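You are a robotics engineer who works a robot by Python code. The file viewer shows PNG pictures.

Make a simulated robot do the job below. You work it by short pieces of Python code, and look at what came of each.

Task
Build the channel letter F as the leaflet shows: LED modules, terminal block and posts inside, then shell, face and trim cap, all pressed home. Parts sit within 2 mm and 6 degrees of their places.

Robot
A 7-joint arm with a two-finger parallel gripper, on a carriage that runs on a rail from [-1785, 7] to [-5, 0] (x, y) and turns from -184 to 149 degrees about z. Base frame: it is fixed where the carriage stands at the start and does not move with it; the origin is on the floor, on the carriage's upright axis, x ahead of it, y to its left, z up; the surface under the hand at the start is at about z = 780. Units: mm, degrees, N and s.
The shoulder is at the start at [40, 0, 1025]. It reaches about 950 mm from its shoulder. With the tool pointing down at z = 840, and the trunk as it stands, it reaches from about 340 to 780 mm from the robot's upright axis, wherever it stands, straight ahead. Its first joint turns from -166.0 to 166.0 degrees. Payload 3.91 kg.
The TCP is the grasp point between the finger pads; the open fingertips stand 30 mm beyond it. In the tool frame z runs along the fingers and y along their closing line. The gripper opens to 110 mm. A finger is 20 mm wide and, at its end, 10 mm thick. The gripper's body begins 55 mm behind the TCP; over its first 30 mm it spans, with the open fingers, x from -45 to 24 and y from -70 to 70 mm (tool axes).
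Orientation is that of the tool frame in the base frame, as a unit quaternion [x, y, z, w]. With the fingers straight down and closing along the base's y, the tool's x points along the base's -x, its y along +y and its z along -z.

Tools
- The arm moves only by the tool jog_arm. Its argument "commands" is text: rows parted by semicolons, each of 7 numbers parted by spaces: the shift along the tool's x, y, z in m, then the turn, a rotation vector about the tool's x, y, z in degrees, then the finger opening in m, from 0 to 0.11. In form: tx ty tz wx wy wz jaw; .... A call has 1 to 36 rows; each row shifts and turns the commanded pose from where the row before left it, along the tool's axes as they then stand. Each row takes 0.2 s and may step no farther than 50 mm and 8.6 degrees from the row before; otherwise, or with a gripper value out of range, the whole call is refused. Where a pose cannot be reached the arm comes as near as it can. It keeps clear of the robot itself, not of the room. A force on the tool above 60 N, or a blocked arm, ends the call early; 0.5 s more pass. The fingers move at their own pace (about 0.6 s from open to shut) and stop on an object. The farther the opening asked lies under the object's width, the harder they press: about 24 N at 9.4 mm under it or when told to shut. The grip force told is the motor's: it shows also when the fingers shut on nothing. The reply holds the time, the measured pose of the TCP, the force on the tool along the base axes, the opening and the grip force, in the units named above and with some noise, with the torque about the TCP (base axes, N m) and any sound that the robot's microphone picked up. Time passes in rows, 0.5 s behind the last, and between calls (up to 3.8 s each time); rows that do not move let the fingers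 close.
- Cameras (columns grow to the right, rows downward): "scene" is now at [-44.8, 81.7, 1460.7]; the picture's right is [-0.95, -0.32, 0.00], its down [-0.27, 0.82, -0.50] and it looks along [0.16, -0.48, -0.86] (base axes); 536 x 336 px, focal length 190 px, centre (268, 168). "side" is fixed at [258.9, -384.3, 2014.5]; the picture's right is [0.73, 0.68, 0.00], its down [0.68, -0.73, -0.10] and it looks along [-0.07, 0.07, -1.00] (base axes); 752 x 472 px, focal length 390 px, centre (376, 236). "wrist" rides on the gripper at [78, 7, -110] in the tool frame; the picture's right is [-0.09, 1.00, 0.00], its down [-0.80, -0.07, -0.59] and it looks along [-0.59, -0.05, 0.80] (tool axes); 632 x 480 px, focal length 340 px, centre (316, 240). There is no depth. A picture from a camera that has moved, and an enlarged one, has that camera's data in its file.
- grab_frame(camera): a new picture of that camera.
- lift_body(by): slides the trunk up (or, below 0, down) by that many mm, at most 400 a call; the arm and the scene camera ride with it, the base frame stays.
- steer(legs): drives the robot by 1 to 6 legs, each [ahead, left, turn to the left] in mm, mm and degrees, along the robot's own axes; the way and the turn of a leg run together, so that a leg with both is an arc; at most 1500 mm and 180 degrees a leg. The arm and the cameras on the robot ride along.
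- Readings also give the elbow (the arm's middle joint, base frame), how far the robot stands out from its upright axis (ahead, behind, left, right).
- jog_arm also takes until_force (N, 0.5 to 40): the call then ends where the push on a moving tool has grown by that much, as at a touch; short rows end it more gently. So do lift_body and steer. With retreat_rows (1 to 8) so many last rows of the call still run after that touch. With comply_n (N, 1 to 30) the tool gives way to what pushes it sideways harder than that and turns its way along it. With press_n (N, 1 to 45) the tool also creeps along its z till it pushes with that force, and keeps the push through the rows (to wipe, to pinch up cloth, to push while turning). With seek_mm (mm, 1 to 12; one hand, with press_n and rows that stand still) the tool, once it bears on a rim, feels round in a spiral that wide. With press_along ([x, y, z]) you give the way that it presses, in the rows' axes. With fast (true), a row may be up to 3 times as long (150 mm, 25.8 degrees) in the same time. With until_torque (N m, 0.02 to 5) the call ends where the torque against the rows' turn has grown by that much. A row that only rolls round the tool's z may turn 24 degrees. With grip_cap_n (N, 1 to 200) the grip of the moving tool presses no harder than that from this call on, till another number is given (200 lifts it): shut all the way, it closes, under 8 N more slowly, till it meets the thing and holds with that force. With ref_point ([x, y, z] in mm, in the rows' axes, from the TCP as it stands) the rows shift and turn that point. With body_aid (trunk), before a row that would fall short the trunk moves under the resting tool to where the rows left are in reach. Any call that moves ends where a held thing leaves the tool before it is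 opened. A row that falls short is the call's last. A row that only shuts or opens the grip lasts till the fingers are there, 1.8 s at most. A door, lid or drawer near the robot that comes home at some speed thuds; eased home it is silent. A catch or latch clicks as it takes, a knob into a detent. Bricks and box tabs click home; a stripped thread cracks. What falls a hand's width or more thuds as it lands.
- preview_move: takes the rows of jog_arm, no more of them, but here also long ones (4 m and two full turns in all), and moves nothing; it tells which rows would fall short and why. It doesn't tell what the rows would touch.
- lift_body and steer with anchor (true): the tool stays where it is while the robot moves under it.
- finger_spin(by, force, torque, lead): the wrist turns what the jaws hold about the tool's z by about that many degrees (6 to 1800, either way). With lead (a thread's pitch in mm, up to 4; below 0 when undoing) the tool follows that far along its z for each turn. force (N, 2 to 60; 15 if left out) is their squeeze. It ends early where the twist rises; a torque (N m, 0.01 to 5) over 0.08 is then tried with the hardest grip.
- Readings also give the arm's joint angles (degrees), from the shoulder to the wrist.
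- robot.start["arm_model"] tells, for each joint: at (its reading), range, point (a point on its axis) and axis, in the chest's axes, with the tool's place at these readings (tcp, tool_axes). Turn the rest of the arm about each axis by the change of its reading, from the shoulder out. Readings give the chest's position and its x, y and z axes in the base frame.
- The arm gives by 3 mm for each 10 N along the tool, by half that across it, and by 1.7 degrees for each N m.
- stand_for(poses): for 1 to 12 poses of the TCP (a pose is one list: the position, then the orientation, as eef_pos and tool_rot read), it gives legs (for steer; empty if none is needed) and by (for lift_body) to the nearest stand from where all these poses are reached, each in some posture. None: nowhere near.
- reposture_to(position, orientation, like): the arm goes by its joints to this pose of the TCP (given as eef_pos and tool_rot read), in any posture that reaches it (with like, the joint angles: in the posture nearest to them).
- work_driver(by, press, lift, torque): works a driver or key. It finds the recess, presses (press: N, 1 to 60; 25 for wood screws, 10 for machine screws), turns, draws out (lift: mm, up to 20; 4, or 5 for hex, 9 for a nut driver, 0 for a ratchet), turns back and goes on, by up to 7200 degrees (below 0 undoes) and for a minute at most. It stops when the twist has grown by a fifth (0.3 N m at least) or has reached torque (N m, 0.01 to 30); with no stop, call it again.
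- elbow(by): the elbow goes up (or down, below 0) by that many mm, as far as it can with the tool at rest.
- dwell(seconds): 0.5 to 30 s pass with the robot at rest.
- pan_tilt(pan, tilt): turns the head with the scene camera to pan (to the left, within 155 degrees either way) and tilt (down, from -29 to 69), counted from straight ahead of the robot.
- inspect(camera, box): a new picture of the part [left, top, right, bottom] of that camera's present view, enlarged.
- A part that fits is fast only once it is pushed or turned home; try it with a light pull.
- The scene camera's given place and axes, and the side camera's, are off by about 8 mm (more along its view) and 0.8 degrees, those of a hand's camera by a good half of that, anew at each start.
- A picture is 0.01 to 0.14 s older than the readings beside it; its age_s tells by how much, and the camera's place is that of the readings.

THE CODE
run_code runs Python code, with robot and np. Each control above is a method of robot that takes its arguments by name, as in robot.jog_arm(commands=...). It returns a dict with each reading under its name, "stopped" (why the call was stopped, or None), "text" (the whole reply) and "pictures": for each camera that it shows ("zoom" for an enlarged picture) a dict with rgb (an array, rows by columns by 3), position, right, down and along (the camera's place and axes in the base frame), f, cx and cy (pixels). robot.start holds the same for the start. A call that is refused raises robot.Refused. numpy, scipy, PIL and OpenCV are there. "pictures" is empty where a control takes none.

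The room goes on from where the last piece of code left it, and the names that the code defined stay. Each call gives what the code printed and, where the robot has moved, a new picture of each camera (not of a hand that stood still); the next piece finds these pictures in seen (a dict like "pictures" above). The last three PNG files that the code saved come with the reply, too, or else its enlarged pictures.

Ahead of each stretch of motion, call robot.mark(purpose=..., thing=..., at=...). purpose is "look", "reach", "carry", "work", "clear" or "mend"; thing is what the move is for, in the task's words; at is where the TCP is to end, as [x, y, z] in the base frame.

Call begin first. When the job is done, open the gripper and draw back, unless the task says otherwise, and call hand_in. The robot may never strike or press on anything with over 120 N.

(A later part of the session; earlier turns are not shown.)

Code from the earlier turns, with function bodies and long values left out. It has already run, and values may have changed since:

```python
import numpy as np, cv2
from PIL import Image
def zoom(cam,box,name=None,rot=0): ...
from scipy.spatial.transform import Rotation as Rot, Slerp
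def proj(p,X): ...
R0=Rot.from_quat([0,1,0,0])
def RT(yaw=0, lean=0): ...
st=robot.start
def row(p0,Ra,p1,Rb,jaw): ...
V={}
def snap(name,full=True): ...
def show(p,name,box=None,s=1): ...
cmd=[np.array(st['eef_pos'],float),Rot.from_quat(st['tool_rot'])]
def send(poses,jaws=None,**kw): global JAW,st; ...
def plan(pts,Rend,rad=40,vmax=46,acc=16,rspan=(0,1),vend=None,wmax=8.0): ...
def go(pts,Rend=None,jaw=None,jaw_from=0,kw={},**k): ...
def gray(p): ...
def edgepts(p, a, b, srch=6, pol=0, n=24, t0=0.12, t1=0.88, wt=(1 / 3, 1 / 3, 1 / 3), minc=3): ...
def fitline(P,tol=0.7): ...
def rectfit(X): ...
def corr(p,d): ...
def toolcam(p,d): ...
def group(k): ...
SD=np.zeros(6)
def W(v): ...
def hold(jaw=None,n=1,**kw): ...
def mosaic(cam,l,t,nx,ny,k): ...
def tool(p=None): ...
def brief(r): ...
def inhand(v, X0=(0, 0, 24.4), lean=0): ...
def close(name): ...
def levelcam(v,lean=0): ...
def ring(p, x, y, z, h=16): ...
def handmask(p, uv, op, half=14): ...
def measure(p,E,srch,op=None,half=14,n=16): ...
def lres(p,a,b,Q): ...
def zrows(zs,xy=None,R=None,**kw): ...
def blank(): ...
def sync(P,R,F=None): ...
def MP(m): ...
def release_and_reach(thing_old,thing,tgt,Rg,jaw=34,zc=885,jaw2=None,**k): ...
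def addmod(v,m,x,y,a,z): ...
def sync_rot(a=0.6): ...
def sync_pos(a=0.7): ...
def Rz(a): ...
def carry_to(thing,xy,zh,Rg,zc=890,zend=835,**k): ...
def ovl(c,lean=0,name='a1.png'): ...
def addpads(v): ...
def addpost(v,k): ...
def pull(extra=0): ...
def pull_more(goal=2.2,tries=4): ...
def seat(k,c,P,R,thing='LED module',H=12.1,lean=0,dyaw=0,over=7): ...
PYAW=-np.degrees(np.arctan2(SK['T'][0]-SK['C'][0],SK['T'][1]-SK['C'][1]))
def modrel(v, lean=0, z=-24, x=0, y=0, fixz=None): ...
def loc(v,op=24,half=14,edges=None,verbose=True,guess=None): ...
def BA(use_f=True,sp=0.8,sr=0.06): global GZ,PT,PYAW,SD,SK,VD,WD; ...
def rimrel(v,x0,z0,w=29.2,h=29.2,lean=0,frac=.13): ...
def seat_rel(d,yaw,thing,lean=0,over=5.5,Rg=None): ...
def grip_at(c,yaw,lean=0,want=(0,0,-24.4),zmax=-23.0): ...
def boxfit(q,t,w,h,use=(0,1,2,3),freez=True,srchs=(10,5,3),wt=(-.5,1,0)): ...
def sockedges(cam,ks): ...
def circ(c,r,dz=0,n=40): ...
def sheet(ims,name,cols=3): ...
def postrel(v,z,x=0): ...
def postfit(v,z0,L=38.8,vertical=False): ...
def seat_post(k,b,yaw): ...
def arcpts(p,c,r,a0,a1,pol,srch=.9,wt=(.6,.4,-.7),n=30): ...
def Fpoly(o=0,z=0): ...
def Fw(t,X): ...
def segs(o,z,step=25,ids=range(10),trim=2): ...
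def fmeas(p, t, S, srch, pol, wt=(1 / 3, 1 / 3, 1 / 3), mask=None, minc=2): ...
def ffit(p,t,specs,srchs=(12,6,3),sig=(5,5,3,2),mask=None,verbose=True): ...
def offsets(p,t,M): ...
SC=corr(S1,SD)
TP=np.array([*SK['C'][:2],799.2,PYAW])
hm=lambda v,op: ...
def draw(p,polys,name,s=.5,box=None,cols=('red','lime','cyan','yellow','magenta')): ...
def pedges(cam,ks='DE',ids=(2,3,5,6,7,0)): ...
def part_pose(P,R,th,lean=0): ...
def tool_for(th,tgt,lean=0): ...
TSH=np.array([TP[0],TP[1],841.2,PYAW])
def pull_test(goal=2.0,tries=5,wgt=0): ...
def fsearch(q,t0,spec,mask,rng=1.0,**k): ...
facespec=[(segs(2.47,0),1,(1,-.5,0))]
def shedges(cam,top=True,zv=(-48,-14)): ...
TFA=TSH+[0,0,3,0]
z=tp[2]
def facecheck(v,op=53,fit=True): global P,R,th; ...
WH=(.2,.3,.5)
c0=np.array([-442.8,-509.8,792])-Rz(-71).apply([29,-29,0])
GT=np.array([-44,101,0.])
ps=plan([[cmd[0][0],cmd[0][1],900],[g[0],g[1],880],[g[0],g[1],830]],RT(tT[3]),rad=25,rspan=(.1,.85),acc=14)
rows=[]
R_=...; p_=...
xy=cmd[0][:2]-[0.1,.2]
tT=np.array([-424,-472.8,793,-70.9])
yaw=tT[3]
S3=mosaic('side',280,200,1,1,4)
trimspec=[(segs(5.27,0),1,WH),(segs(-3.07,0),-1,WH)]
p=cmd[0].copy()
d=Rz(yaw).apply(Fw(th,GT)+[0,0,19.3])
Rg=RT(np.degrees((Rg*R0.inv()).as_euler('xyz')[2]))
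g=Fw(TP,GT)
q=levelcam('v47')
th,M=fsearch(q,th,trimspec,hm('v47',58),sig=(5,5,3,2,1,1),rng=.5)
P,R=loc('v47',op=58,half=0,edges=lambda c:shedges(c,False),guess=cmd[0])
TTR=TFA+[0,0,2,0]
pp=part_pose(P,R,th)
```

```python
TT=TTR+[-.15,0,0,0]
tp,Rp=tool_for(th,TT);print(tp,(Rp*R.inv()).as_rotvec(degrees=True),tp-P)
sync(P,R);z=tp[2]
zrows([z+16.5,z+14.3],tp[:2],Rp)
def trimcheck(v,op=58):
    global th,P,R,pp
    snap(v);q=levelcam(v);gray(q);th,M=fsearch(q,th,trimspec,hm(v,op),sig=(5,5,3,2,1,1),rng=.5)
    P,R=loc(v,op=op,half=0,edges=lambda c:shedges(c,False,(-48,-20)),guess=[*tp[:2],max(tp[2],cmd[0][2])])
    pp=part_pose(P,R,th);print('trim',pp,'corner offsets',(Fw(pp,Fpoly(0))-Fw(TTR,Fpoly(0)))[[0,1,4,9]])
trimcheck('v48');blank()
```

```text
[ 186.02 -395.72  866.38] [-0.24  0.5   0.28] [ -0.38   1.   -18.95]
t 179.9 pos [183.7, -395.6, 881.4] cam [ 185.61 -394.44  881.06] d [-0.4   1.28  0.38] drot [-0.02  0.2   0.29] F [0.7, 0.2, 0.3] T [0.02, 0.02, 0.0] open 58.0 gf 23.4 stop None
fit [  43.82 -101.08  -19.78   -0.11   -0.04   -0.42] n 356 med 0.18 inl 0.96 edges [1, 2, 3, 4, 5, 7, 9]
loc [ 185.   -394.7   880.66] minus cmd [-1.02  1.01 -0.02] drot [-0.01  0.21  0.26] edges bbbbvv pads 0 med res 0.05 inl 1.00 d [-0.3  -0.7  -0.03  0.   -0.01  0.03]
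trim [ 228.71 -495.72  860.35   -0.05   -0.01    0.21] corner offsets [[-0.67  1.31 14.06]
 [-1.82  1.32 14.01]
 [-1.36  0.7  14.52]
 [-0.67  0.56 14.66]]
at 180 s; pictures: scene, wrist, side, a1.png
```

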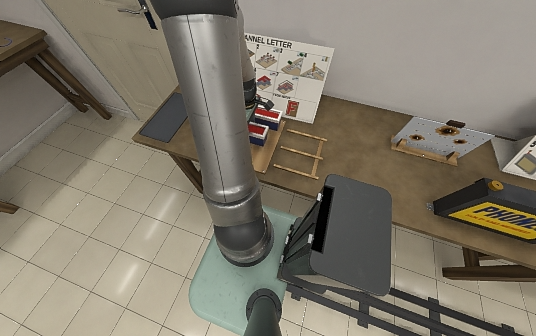

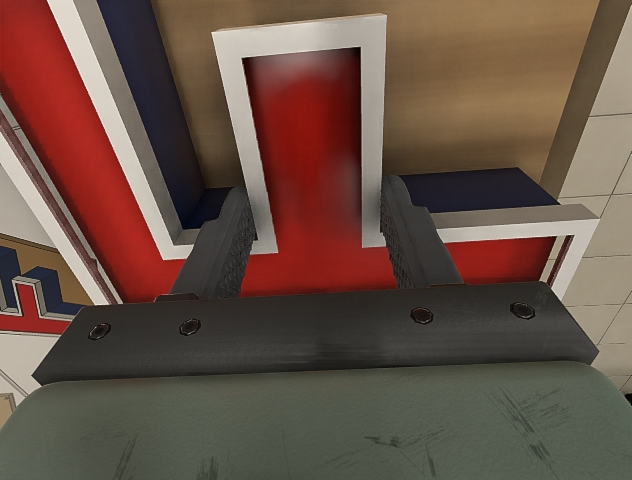

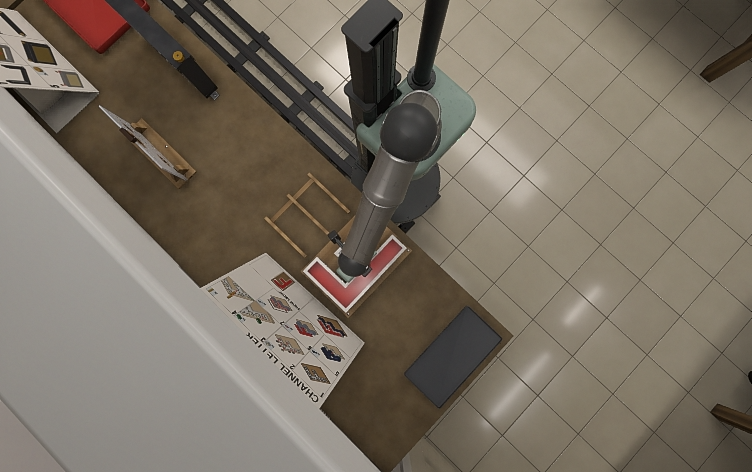

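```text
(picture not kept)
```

```python
sync(P,R);k=0.7
zrows([z+13.0],P[:2]+k*(tp-P)[:2],Rot.from_rotvec(k*(Rp*R.inv()).as_rotvec())*R)
trimcheck('v49');blank()
```

```text
t 180.6 pos [185.0, -395.8, 879.1] cam [ 185.29 -397.05  879.3 ] d [-0.42 -1.63 -0.08] drot [ 0.06  0.17 -0.29] F [0.5, -0.3, 0.0] T [0.03, -0.01, -0.02] open 58.0 gf 24.2 stop None
fit [  43.82 -101.08  -19.78   -0.11   -0.04   -0.42] n 355 med 0.19 inl 0.96 edges [1, 2, 3, 4, 5, 7, 9]
loc [ 186.35 -395.82  878.88] minus cmd [ 0.64 -0.41 -0.5 ] drot [ 0.09  0.17 -0.35] edges bbbbvv pads 0 med res 0.07 inl 1.00 d [ 1.35  0.51  0.89 -0.   -0.01  0.06]
trim [ 229.12 -497.2   858.37   -0.58    0.09    0.23] corner offsets [[-0.48 -0.39 12.04]
 [ 0.68 -0.4  12.42]
 [ 0.22  0.24 12.81]
 [-0.48  0.38 12.7 ]]
at 181 s; pictures: scene, wrist, side, a1.png
```

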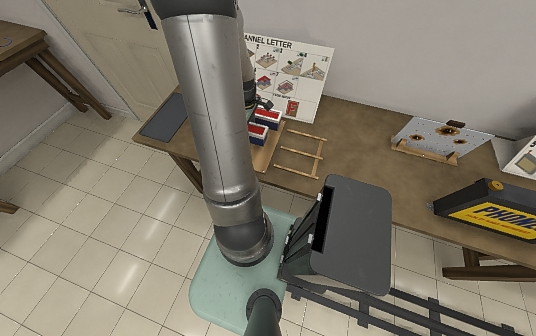

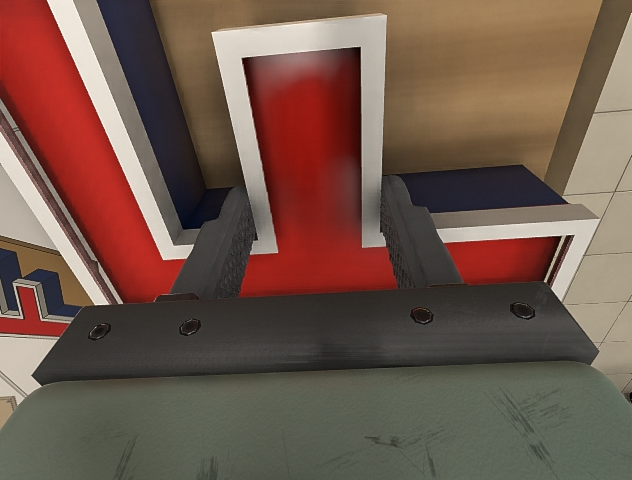

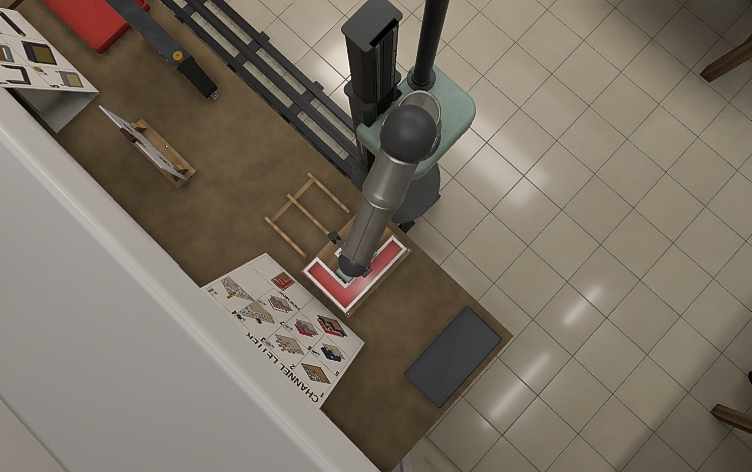

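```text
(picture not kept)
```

```python
sync(P,R);robot.mark(purpose='work',thing='trim cap',at=[float(a) for a in tp])
zrows([z+11,z+9.5,z+7.5,z+5.5,z+3.5],P[:2]+.3*(tp-P)[:2],Rot.from_rotvec(.25*(Rp*R.inv()).as_rotvec())*R,until_force=7)
trimcheck('v50');blank()
```

```text
t 181.9 pos [186.1, -395.8, 870.6] cam [ 186.31 -396.33  870.52] d [ 0.06 -0.55  0.64] drot [-0.28 -0.15  0.09] F [0.2, 0.3, -1.1] T [-0.01, 0.02, 0.02] open 58.0 gf 24.1 stop None
fit [  43.81 -101.09  -19.8    -0.11   -0.04   -0.42] n 355 med 0.20 inl 0.99 edges [1, 2, 3, 4, 5, 7, 9]
loc [ 186.38 -395.99  869.95] minus cmd [ 0.13 -0.2   0.07] drot [-0.28 -0.15  0.1 ] edges bbbbvv pads 0 med res 0.05 inl 1.00 d [ 0.36 -0.3   0.49 -0.    0.   -0.01]
trim [ 229.51 -497.36  850.11   -0.41   -0.21    0.02] corner offsets [[-0.02 -0.48  3.99]
 [ 0.43 -0.49  3.08]
 [ 0.25 -0.24  3.5 ]
 [-0.02 -0.19  4.06]]
at 182 s; pictures: scene, wrist, side, a1.png
```

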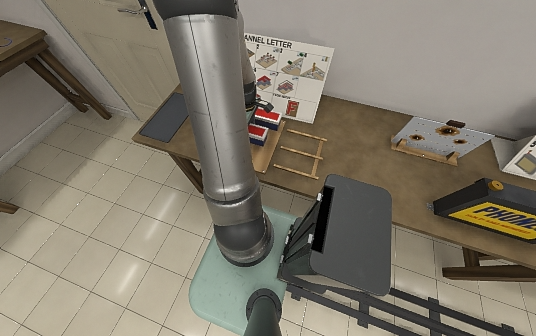

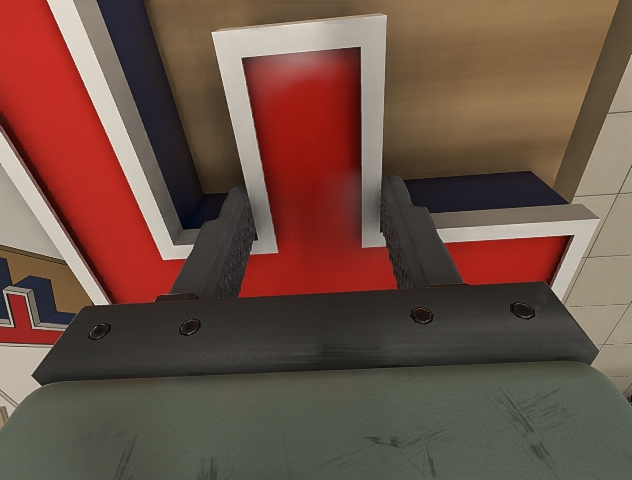

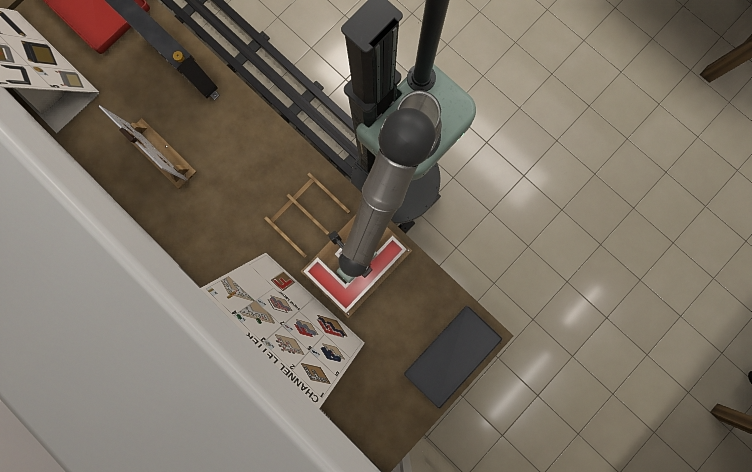

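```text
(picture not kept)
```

```python
zrows([z+1,z-1.5,z-4,z-6.5,z-6.5,z-6.5],cmd[0][:2]+[0,.2],Rot.from_rotvec([.1,0,0],degrees=True)*cmd[1],until_force=28)
pressed=st['text']
trimcheck('v51')
sheet([Image.fromarray(zoom('wrist',b)['rgb']) for b in([520,190,625,270],[0,130,158,250])],'a1.png',2)
```

```text
t 183.3 pos [187.6, -396.0, 867.1] cam [ 186.93 -395.58  867.16] d [0.68 0.   7.28] drot [-0.21 -0.27  0.03] F [-0.9, 2.8, 18.0] T [0.18, -0.1, 0.05] open 58.0 gf 24.1 stop None
    ['mean force: [-0.74, 2.07, 16.75]', 'heard: snap']
fit [  43.82 -101.08  -19.89   -0.11    0.01   -0.4 ] n 356 med 0.19 inl 1.00 edges [1, 2, 3, 4, 5, 7, 9]
loc [ 186.15 -395.74  866.55] minus cmd [-0.1  -0.16  6.67] drot [-0.22 -0.26  0.06] edges bbbbvv pads 0 med res 0.04 inl 1.00 d [-0.23 -0.97  0.04  0.    0.   -0.03]
trim [ 229.25 -497.08  846.42   -0.45    0.01   -0.08] corner offsets [[-0.3  -0.22  0.25]
 [ 0.33 -0.22  0.28]
 [ 0.08  0.11  0.09]
 [-0.29  0.19  0.03]]
at 183 s; pictures: scene, wrist, side, a1.png
```

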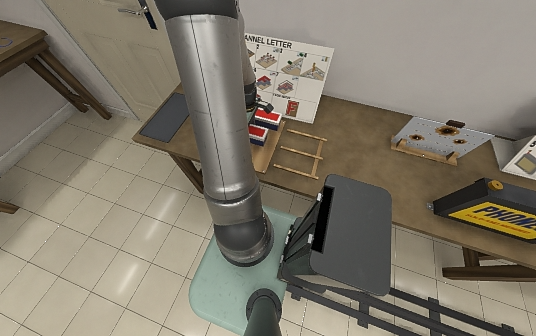

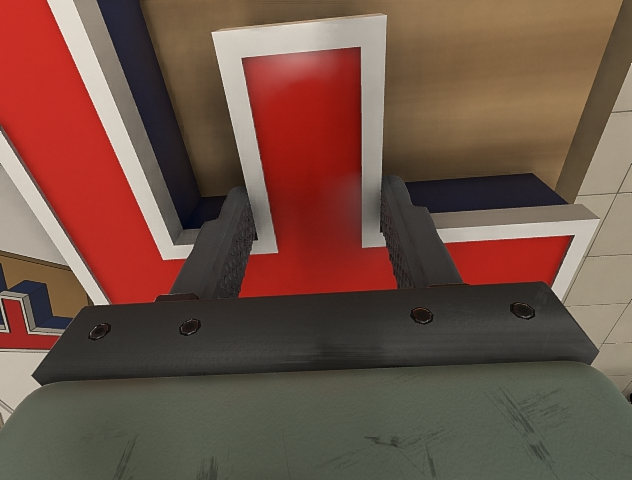

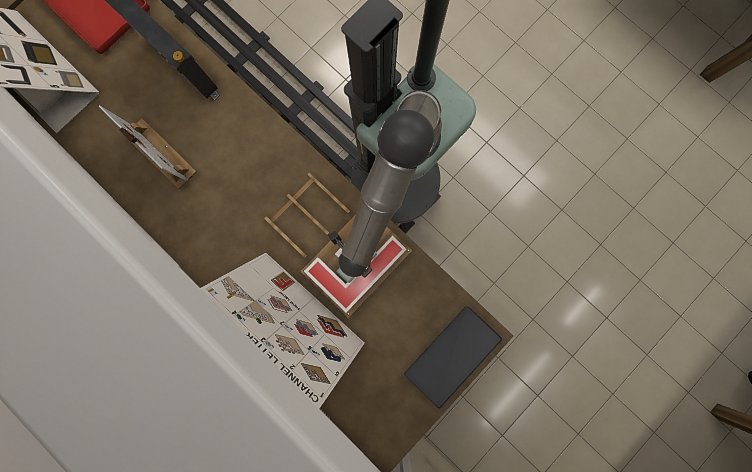

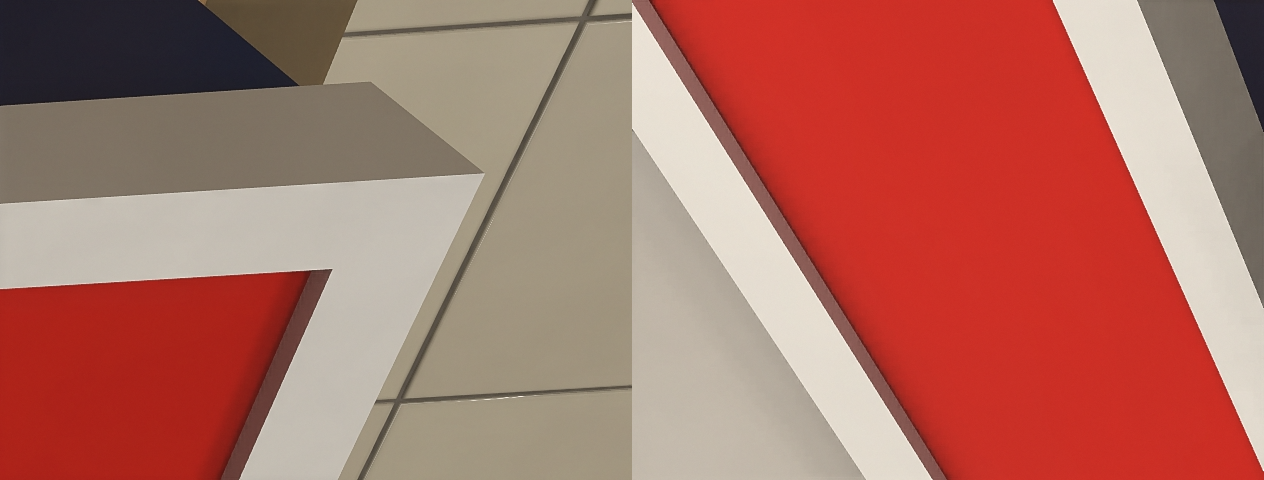

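```python
def pull_test(goal=2.0,tries=5,wgt=0):
    for i in range(tries):
        F=st['mean force'][2]+wgt
        if F<-1.1 or 'pop' in st['text']: break
        up=0.24*F if F>7 else min(1.8,0.27*(F+goal))
        z=cmd[0][2]+up;zrows([z,z,z])
    ok=st['mean force'][2]+wgt<-1.0 and 'pop' not in st['text'];print('holds',ok);return ok
ok=pull_test(wgt=0.7,tries=5)
trimcheck('v52');blank()
```

```text
t 184.0 pos [187.6, -396.0, 867.2] cam [ 186.91 -395.59  867.25] d [ 0.66 -0.    3.18] drot [-0.21 -0.26  0.03] F [-0.4, 2.0, 4.1] T [-0.17, -0.24, 0.14] open 58.0 gf 24.0 stop None
    ['mean force: [-0.43, 0.31, 5.6]']
t 184.7 pos [187.6, -395.9, 867.2] cam [ 186.91 -395.6   867.25] d [ 0.66 -0.01  1.38] drot [-0.21 -0.25  0.03] F [0.5, -1.7, -1.8] T [-0.13, -0.08, 0.03] open 58.0 gf 23.8 stop None
    ['mean force: [-0.25, -0.49, 0.3]']
t 185.4 pos [187.6, -396.0, 867.2] cam [ 186.88 -395.58  867.22] d [0.63 0.01 0.55] drot [-0.2  -0.24  0.03] F [0.9, -1.1, -4.0] T [-0.18, 0.0, 0.07] open 58.0 gf 24.0 stop None
    ['mean force: [-0.18, -0.37, -2.77]']
holds True
fit [  43.82 -101.08  -19.88   -0.11    0.02   -0.42] n 355 med 0.17 inl 1.00 edges [1, 2, 3, 4, 5, 7, 9]
loc [ 186.17 -395.74  866.56] minus cmd [-0.08 -0.15 -0.12] drot [-0.21 -0.24  0.06] edges bbbbvv pads 0 med res 0.05 inl 1.00 d [-0.23 -0.95  0.13  0.    0.   -0.02]
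trim [ 229.25 -497.08  846.41   -0.45    0.02   -0.07] corner offsets [[-0.29 -0.22  0.23]
 [ 0.33 -0.22  0.32]
 [ 0.08  0.12  0.12]
 [-0.29  0.19  0.03]]
at 185 s; pictures: scene, wrist, side, a1.png
```

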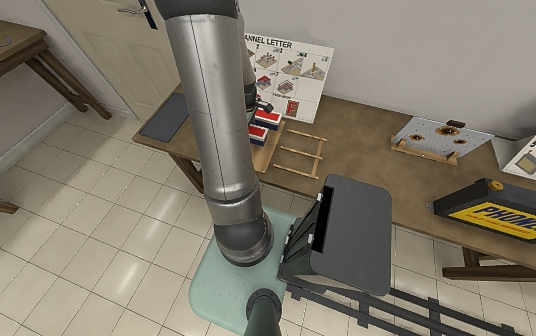

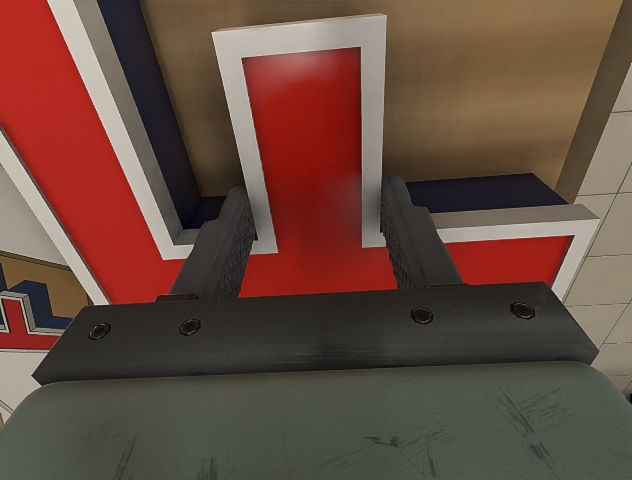

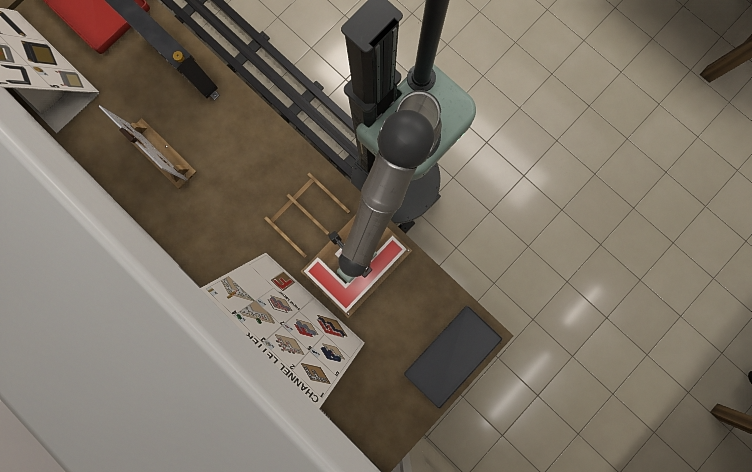

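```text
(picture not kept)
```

```python
robot.mark(purpose='clear',thing='trim cap',at=[90,-400,1060])
hold(78)
go([[cmd[0][0],cmd[0][1],950],[90,-400,1060]],RT(0),jaw=110,jaw_from=3,rad=40,acc=14)
snap('v53');p=W('v53');gray(p)
t_,M=fsearch(p,np.r_[TTR,0,0],trimspec,hm('v53',110),sig=(5,5,3,2,1,1),rng=1.2);print(TTR)
b_,M=fsearch(p,np.r_[t_[:4]]-[0,0,5,0],[(segs(2.55,-50,25,(2,4,6,7,8)),-1,(1,0,0))],hm('v53',110),sig=(5,5,3,2),rng=.5);print('cap minus shell',t_[:4]-b_)
S4=mosaic('side',280,200,1,1,4);ffit(corr(S4,SD),TTR,trimspec,(4,3,2),sig=(5,5,.01,2))
show(S4,'a1.png');show(V['v53'],'a2.png',box=(500,150,2100,1150),s=.6)
```

```text
t 186.4 pos [187.6, -396.0, 867.3] cam [ 186.97 -395.58  867.31] d [0.72 0.01 0.64] drot [-0.2  -0.23  0.03] F [0.8, -0.5, 0.5] T [0.0, -0.03, -0.01] open 78.1 gf 0.0 stop None
    ['mean force: [0.14, 0.38, -0.03]']
t 188.6 pos [89.8, -399.2, 1061.6] cam [  88.34 -398.97 1059.65] d [-1.66  1.03 -0.35] drot [-0.14 -0.17  0.14] F [-0.6, 0.0, 0.2] T [0.0, 0.01, 0.0] open 109.9 gf 0.0 stop None
fit [ 228.56 -496.74  845.83   -0.43    0.07   -0.04] n 735 med 0.14 inl 1.00 edges [0, 2, 3, 4, 5, 6, 7, 8, 9]
[ 229.49 -496.92  846.2    -0.31]
fit [ 228.75 -493.97  840.61   -0.33] n 130 med 0.09 inl 0.95 edges [2, 4, 6, 7, 8]
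cap minus shell [-0.19 -2.77  5.22 -0.09]
fit [ 229.23 -496.93  846.2    -0.44] n 790 med 0.18 inl 1.00 edges [0, 1, 2, 3, 4, 5, 6, 7, 8, 9]
at 189 s; pictures: scene, wrist, side, a1.png, a2.png
```

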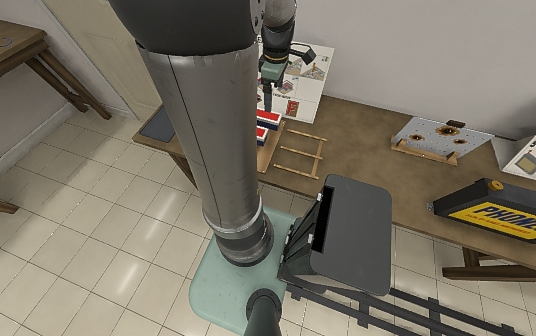

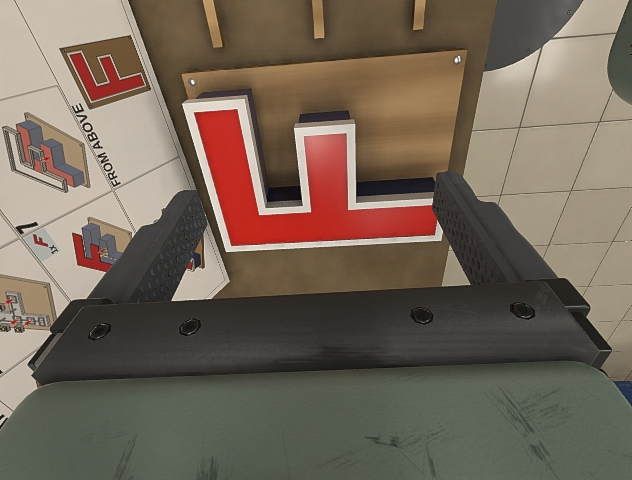

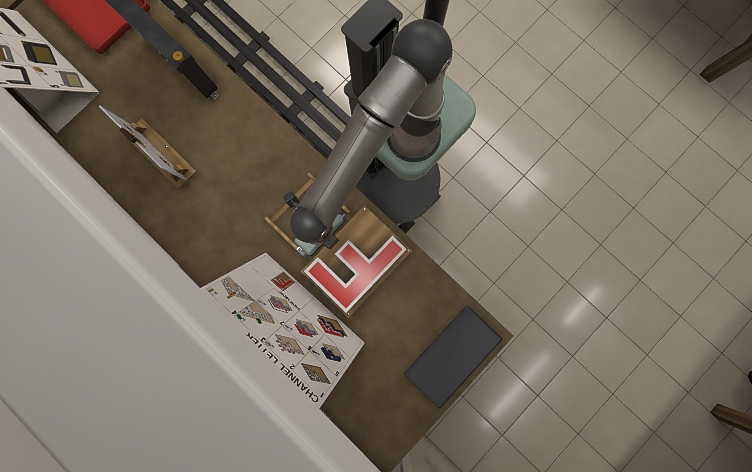

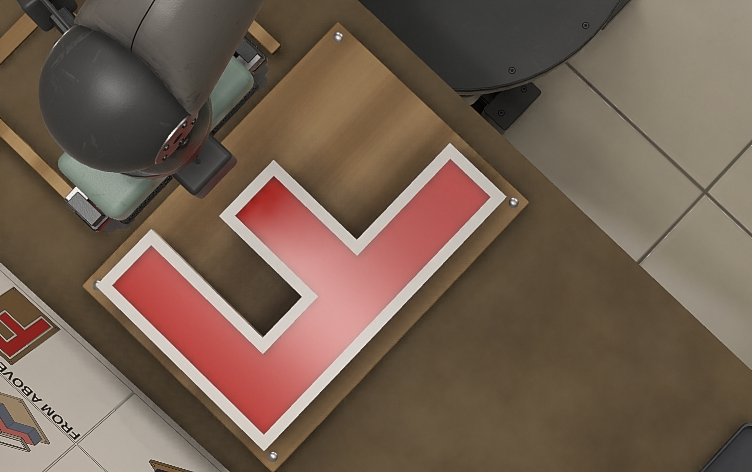

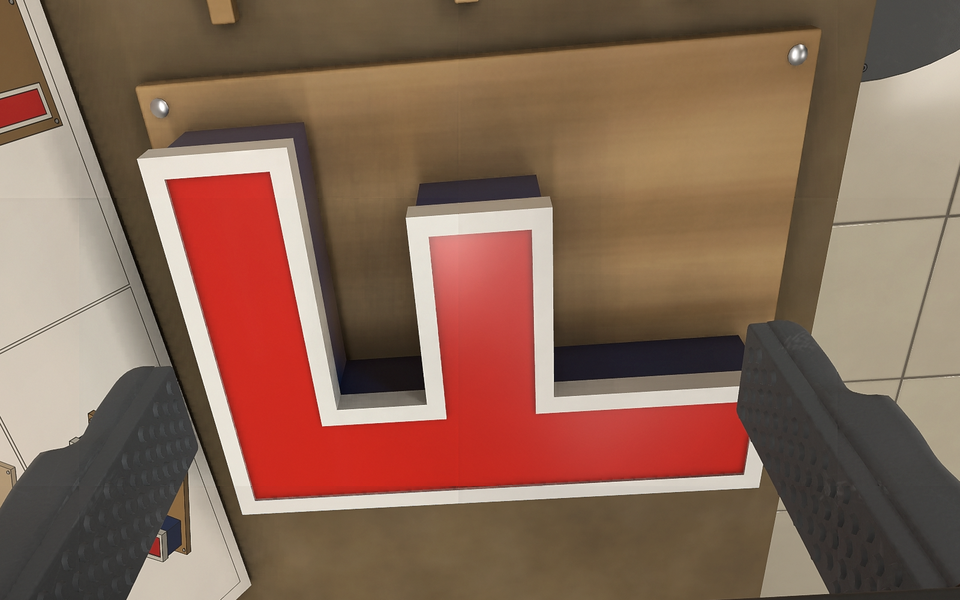

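```python
b0=np.r_[t_[:3],PYAW]-[0,0,5,0]
for vi in(2,4,5,8,9):
    A,B=Fw(b0,np.array([Fpoly(2.55,-49)[vi],Fpoly(2.55,-28)[vi]]));Q=fitline(edgepts(p,*proj(p,np.array([A,B])),srch=14,n=10))[1]
    print(vi,'offset mm %.2f'%(np.median(lres(p,A,B,Q))*((A-p['position'])@p['along'])/p['f']),len(Q))
draw(p,[Fw(b0,Fpoly(2.55,-50))],'a1.png',s=.7,box=(650,250,1850,1050),cols=('lime',))
```

```text
2 offset mm 0.03 6
4 offset mm 0.06 10
5 offset mm 0.07 10
8 offset mm -1.37 2
9 offset mm 0.25 7
at 189 s; pictures: a1.png
```

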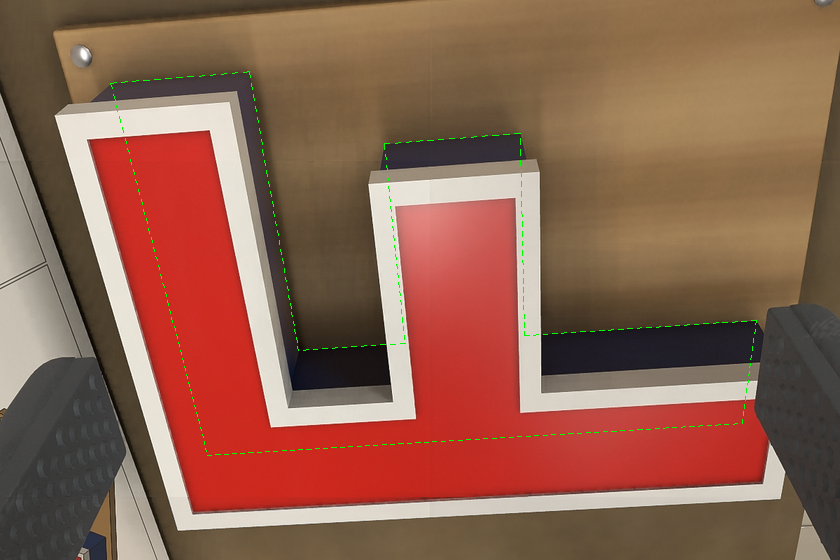

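Request:
hand_in()

```text
Handed in.
```

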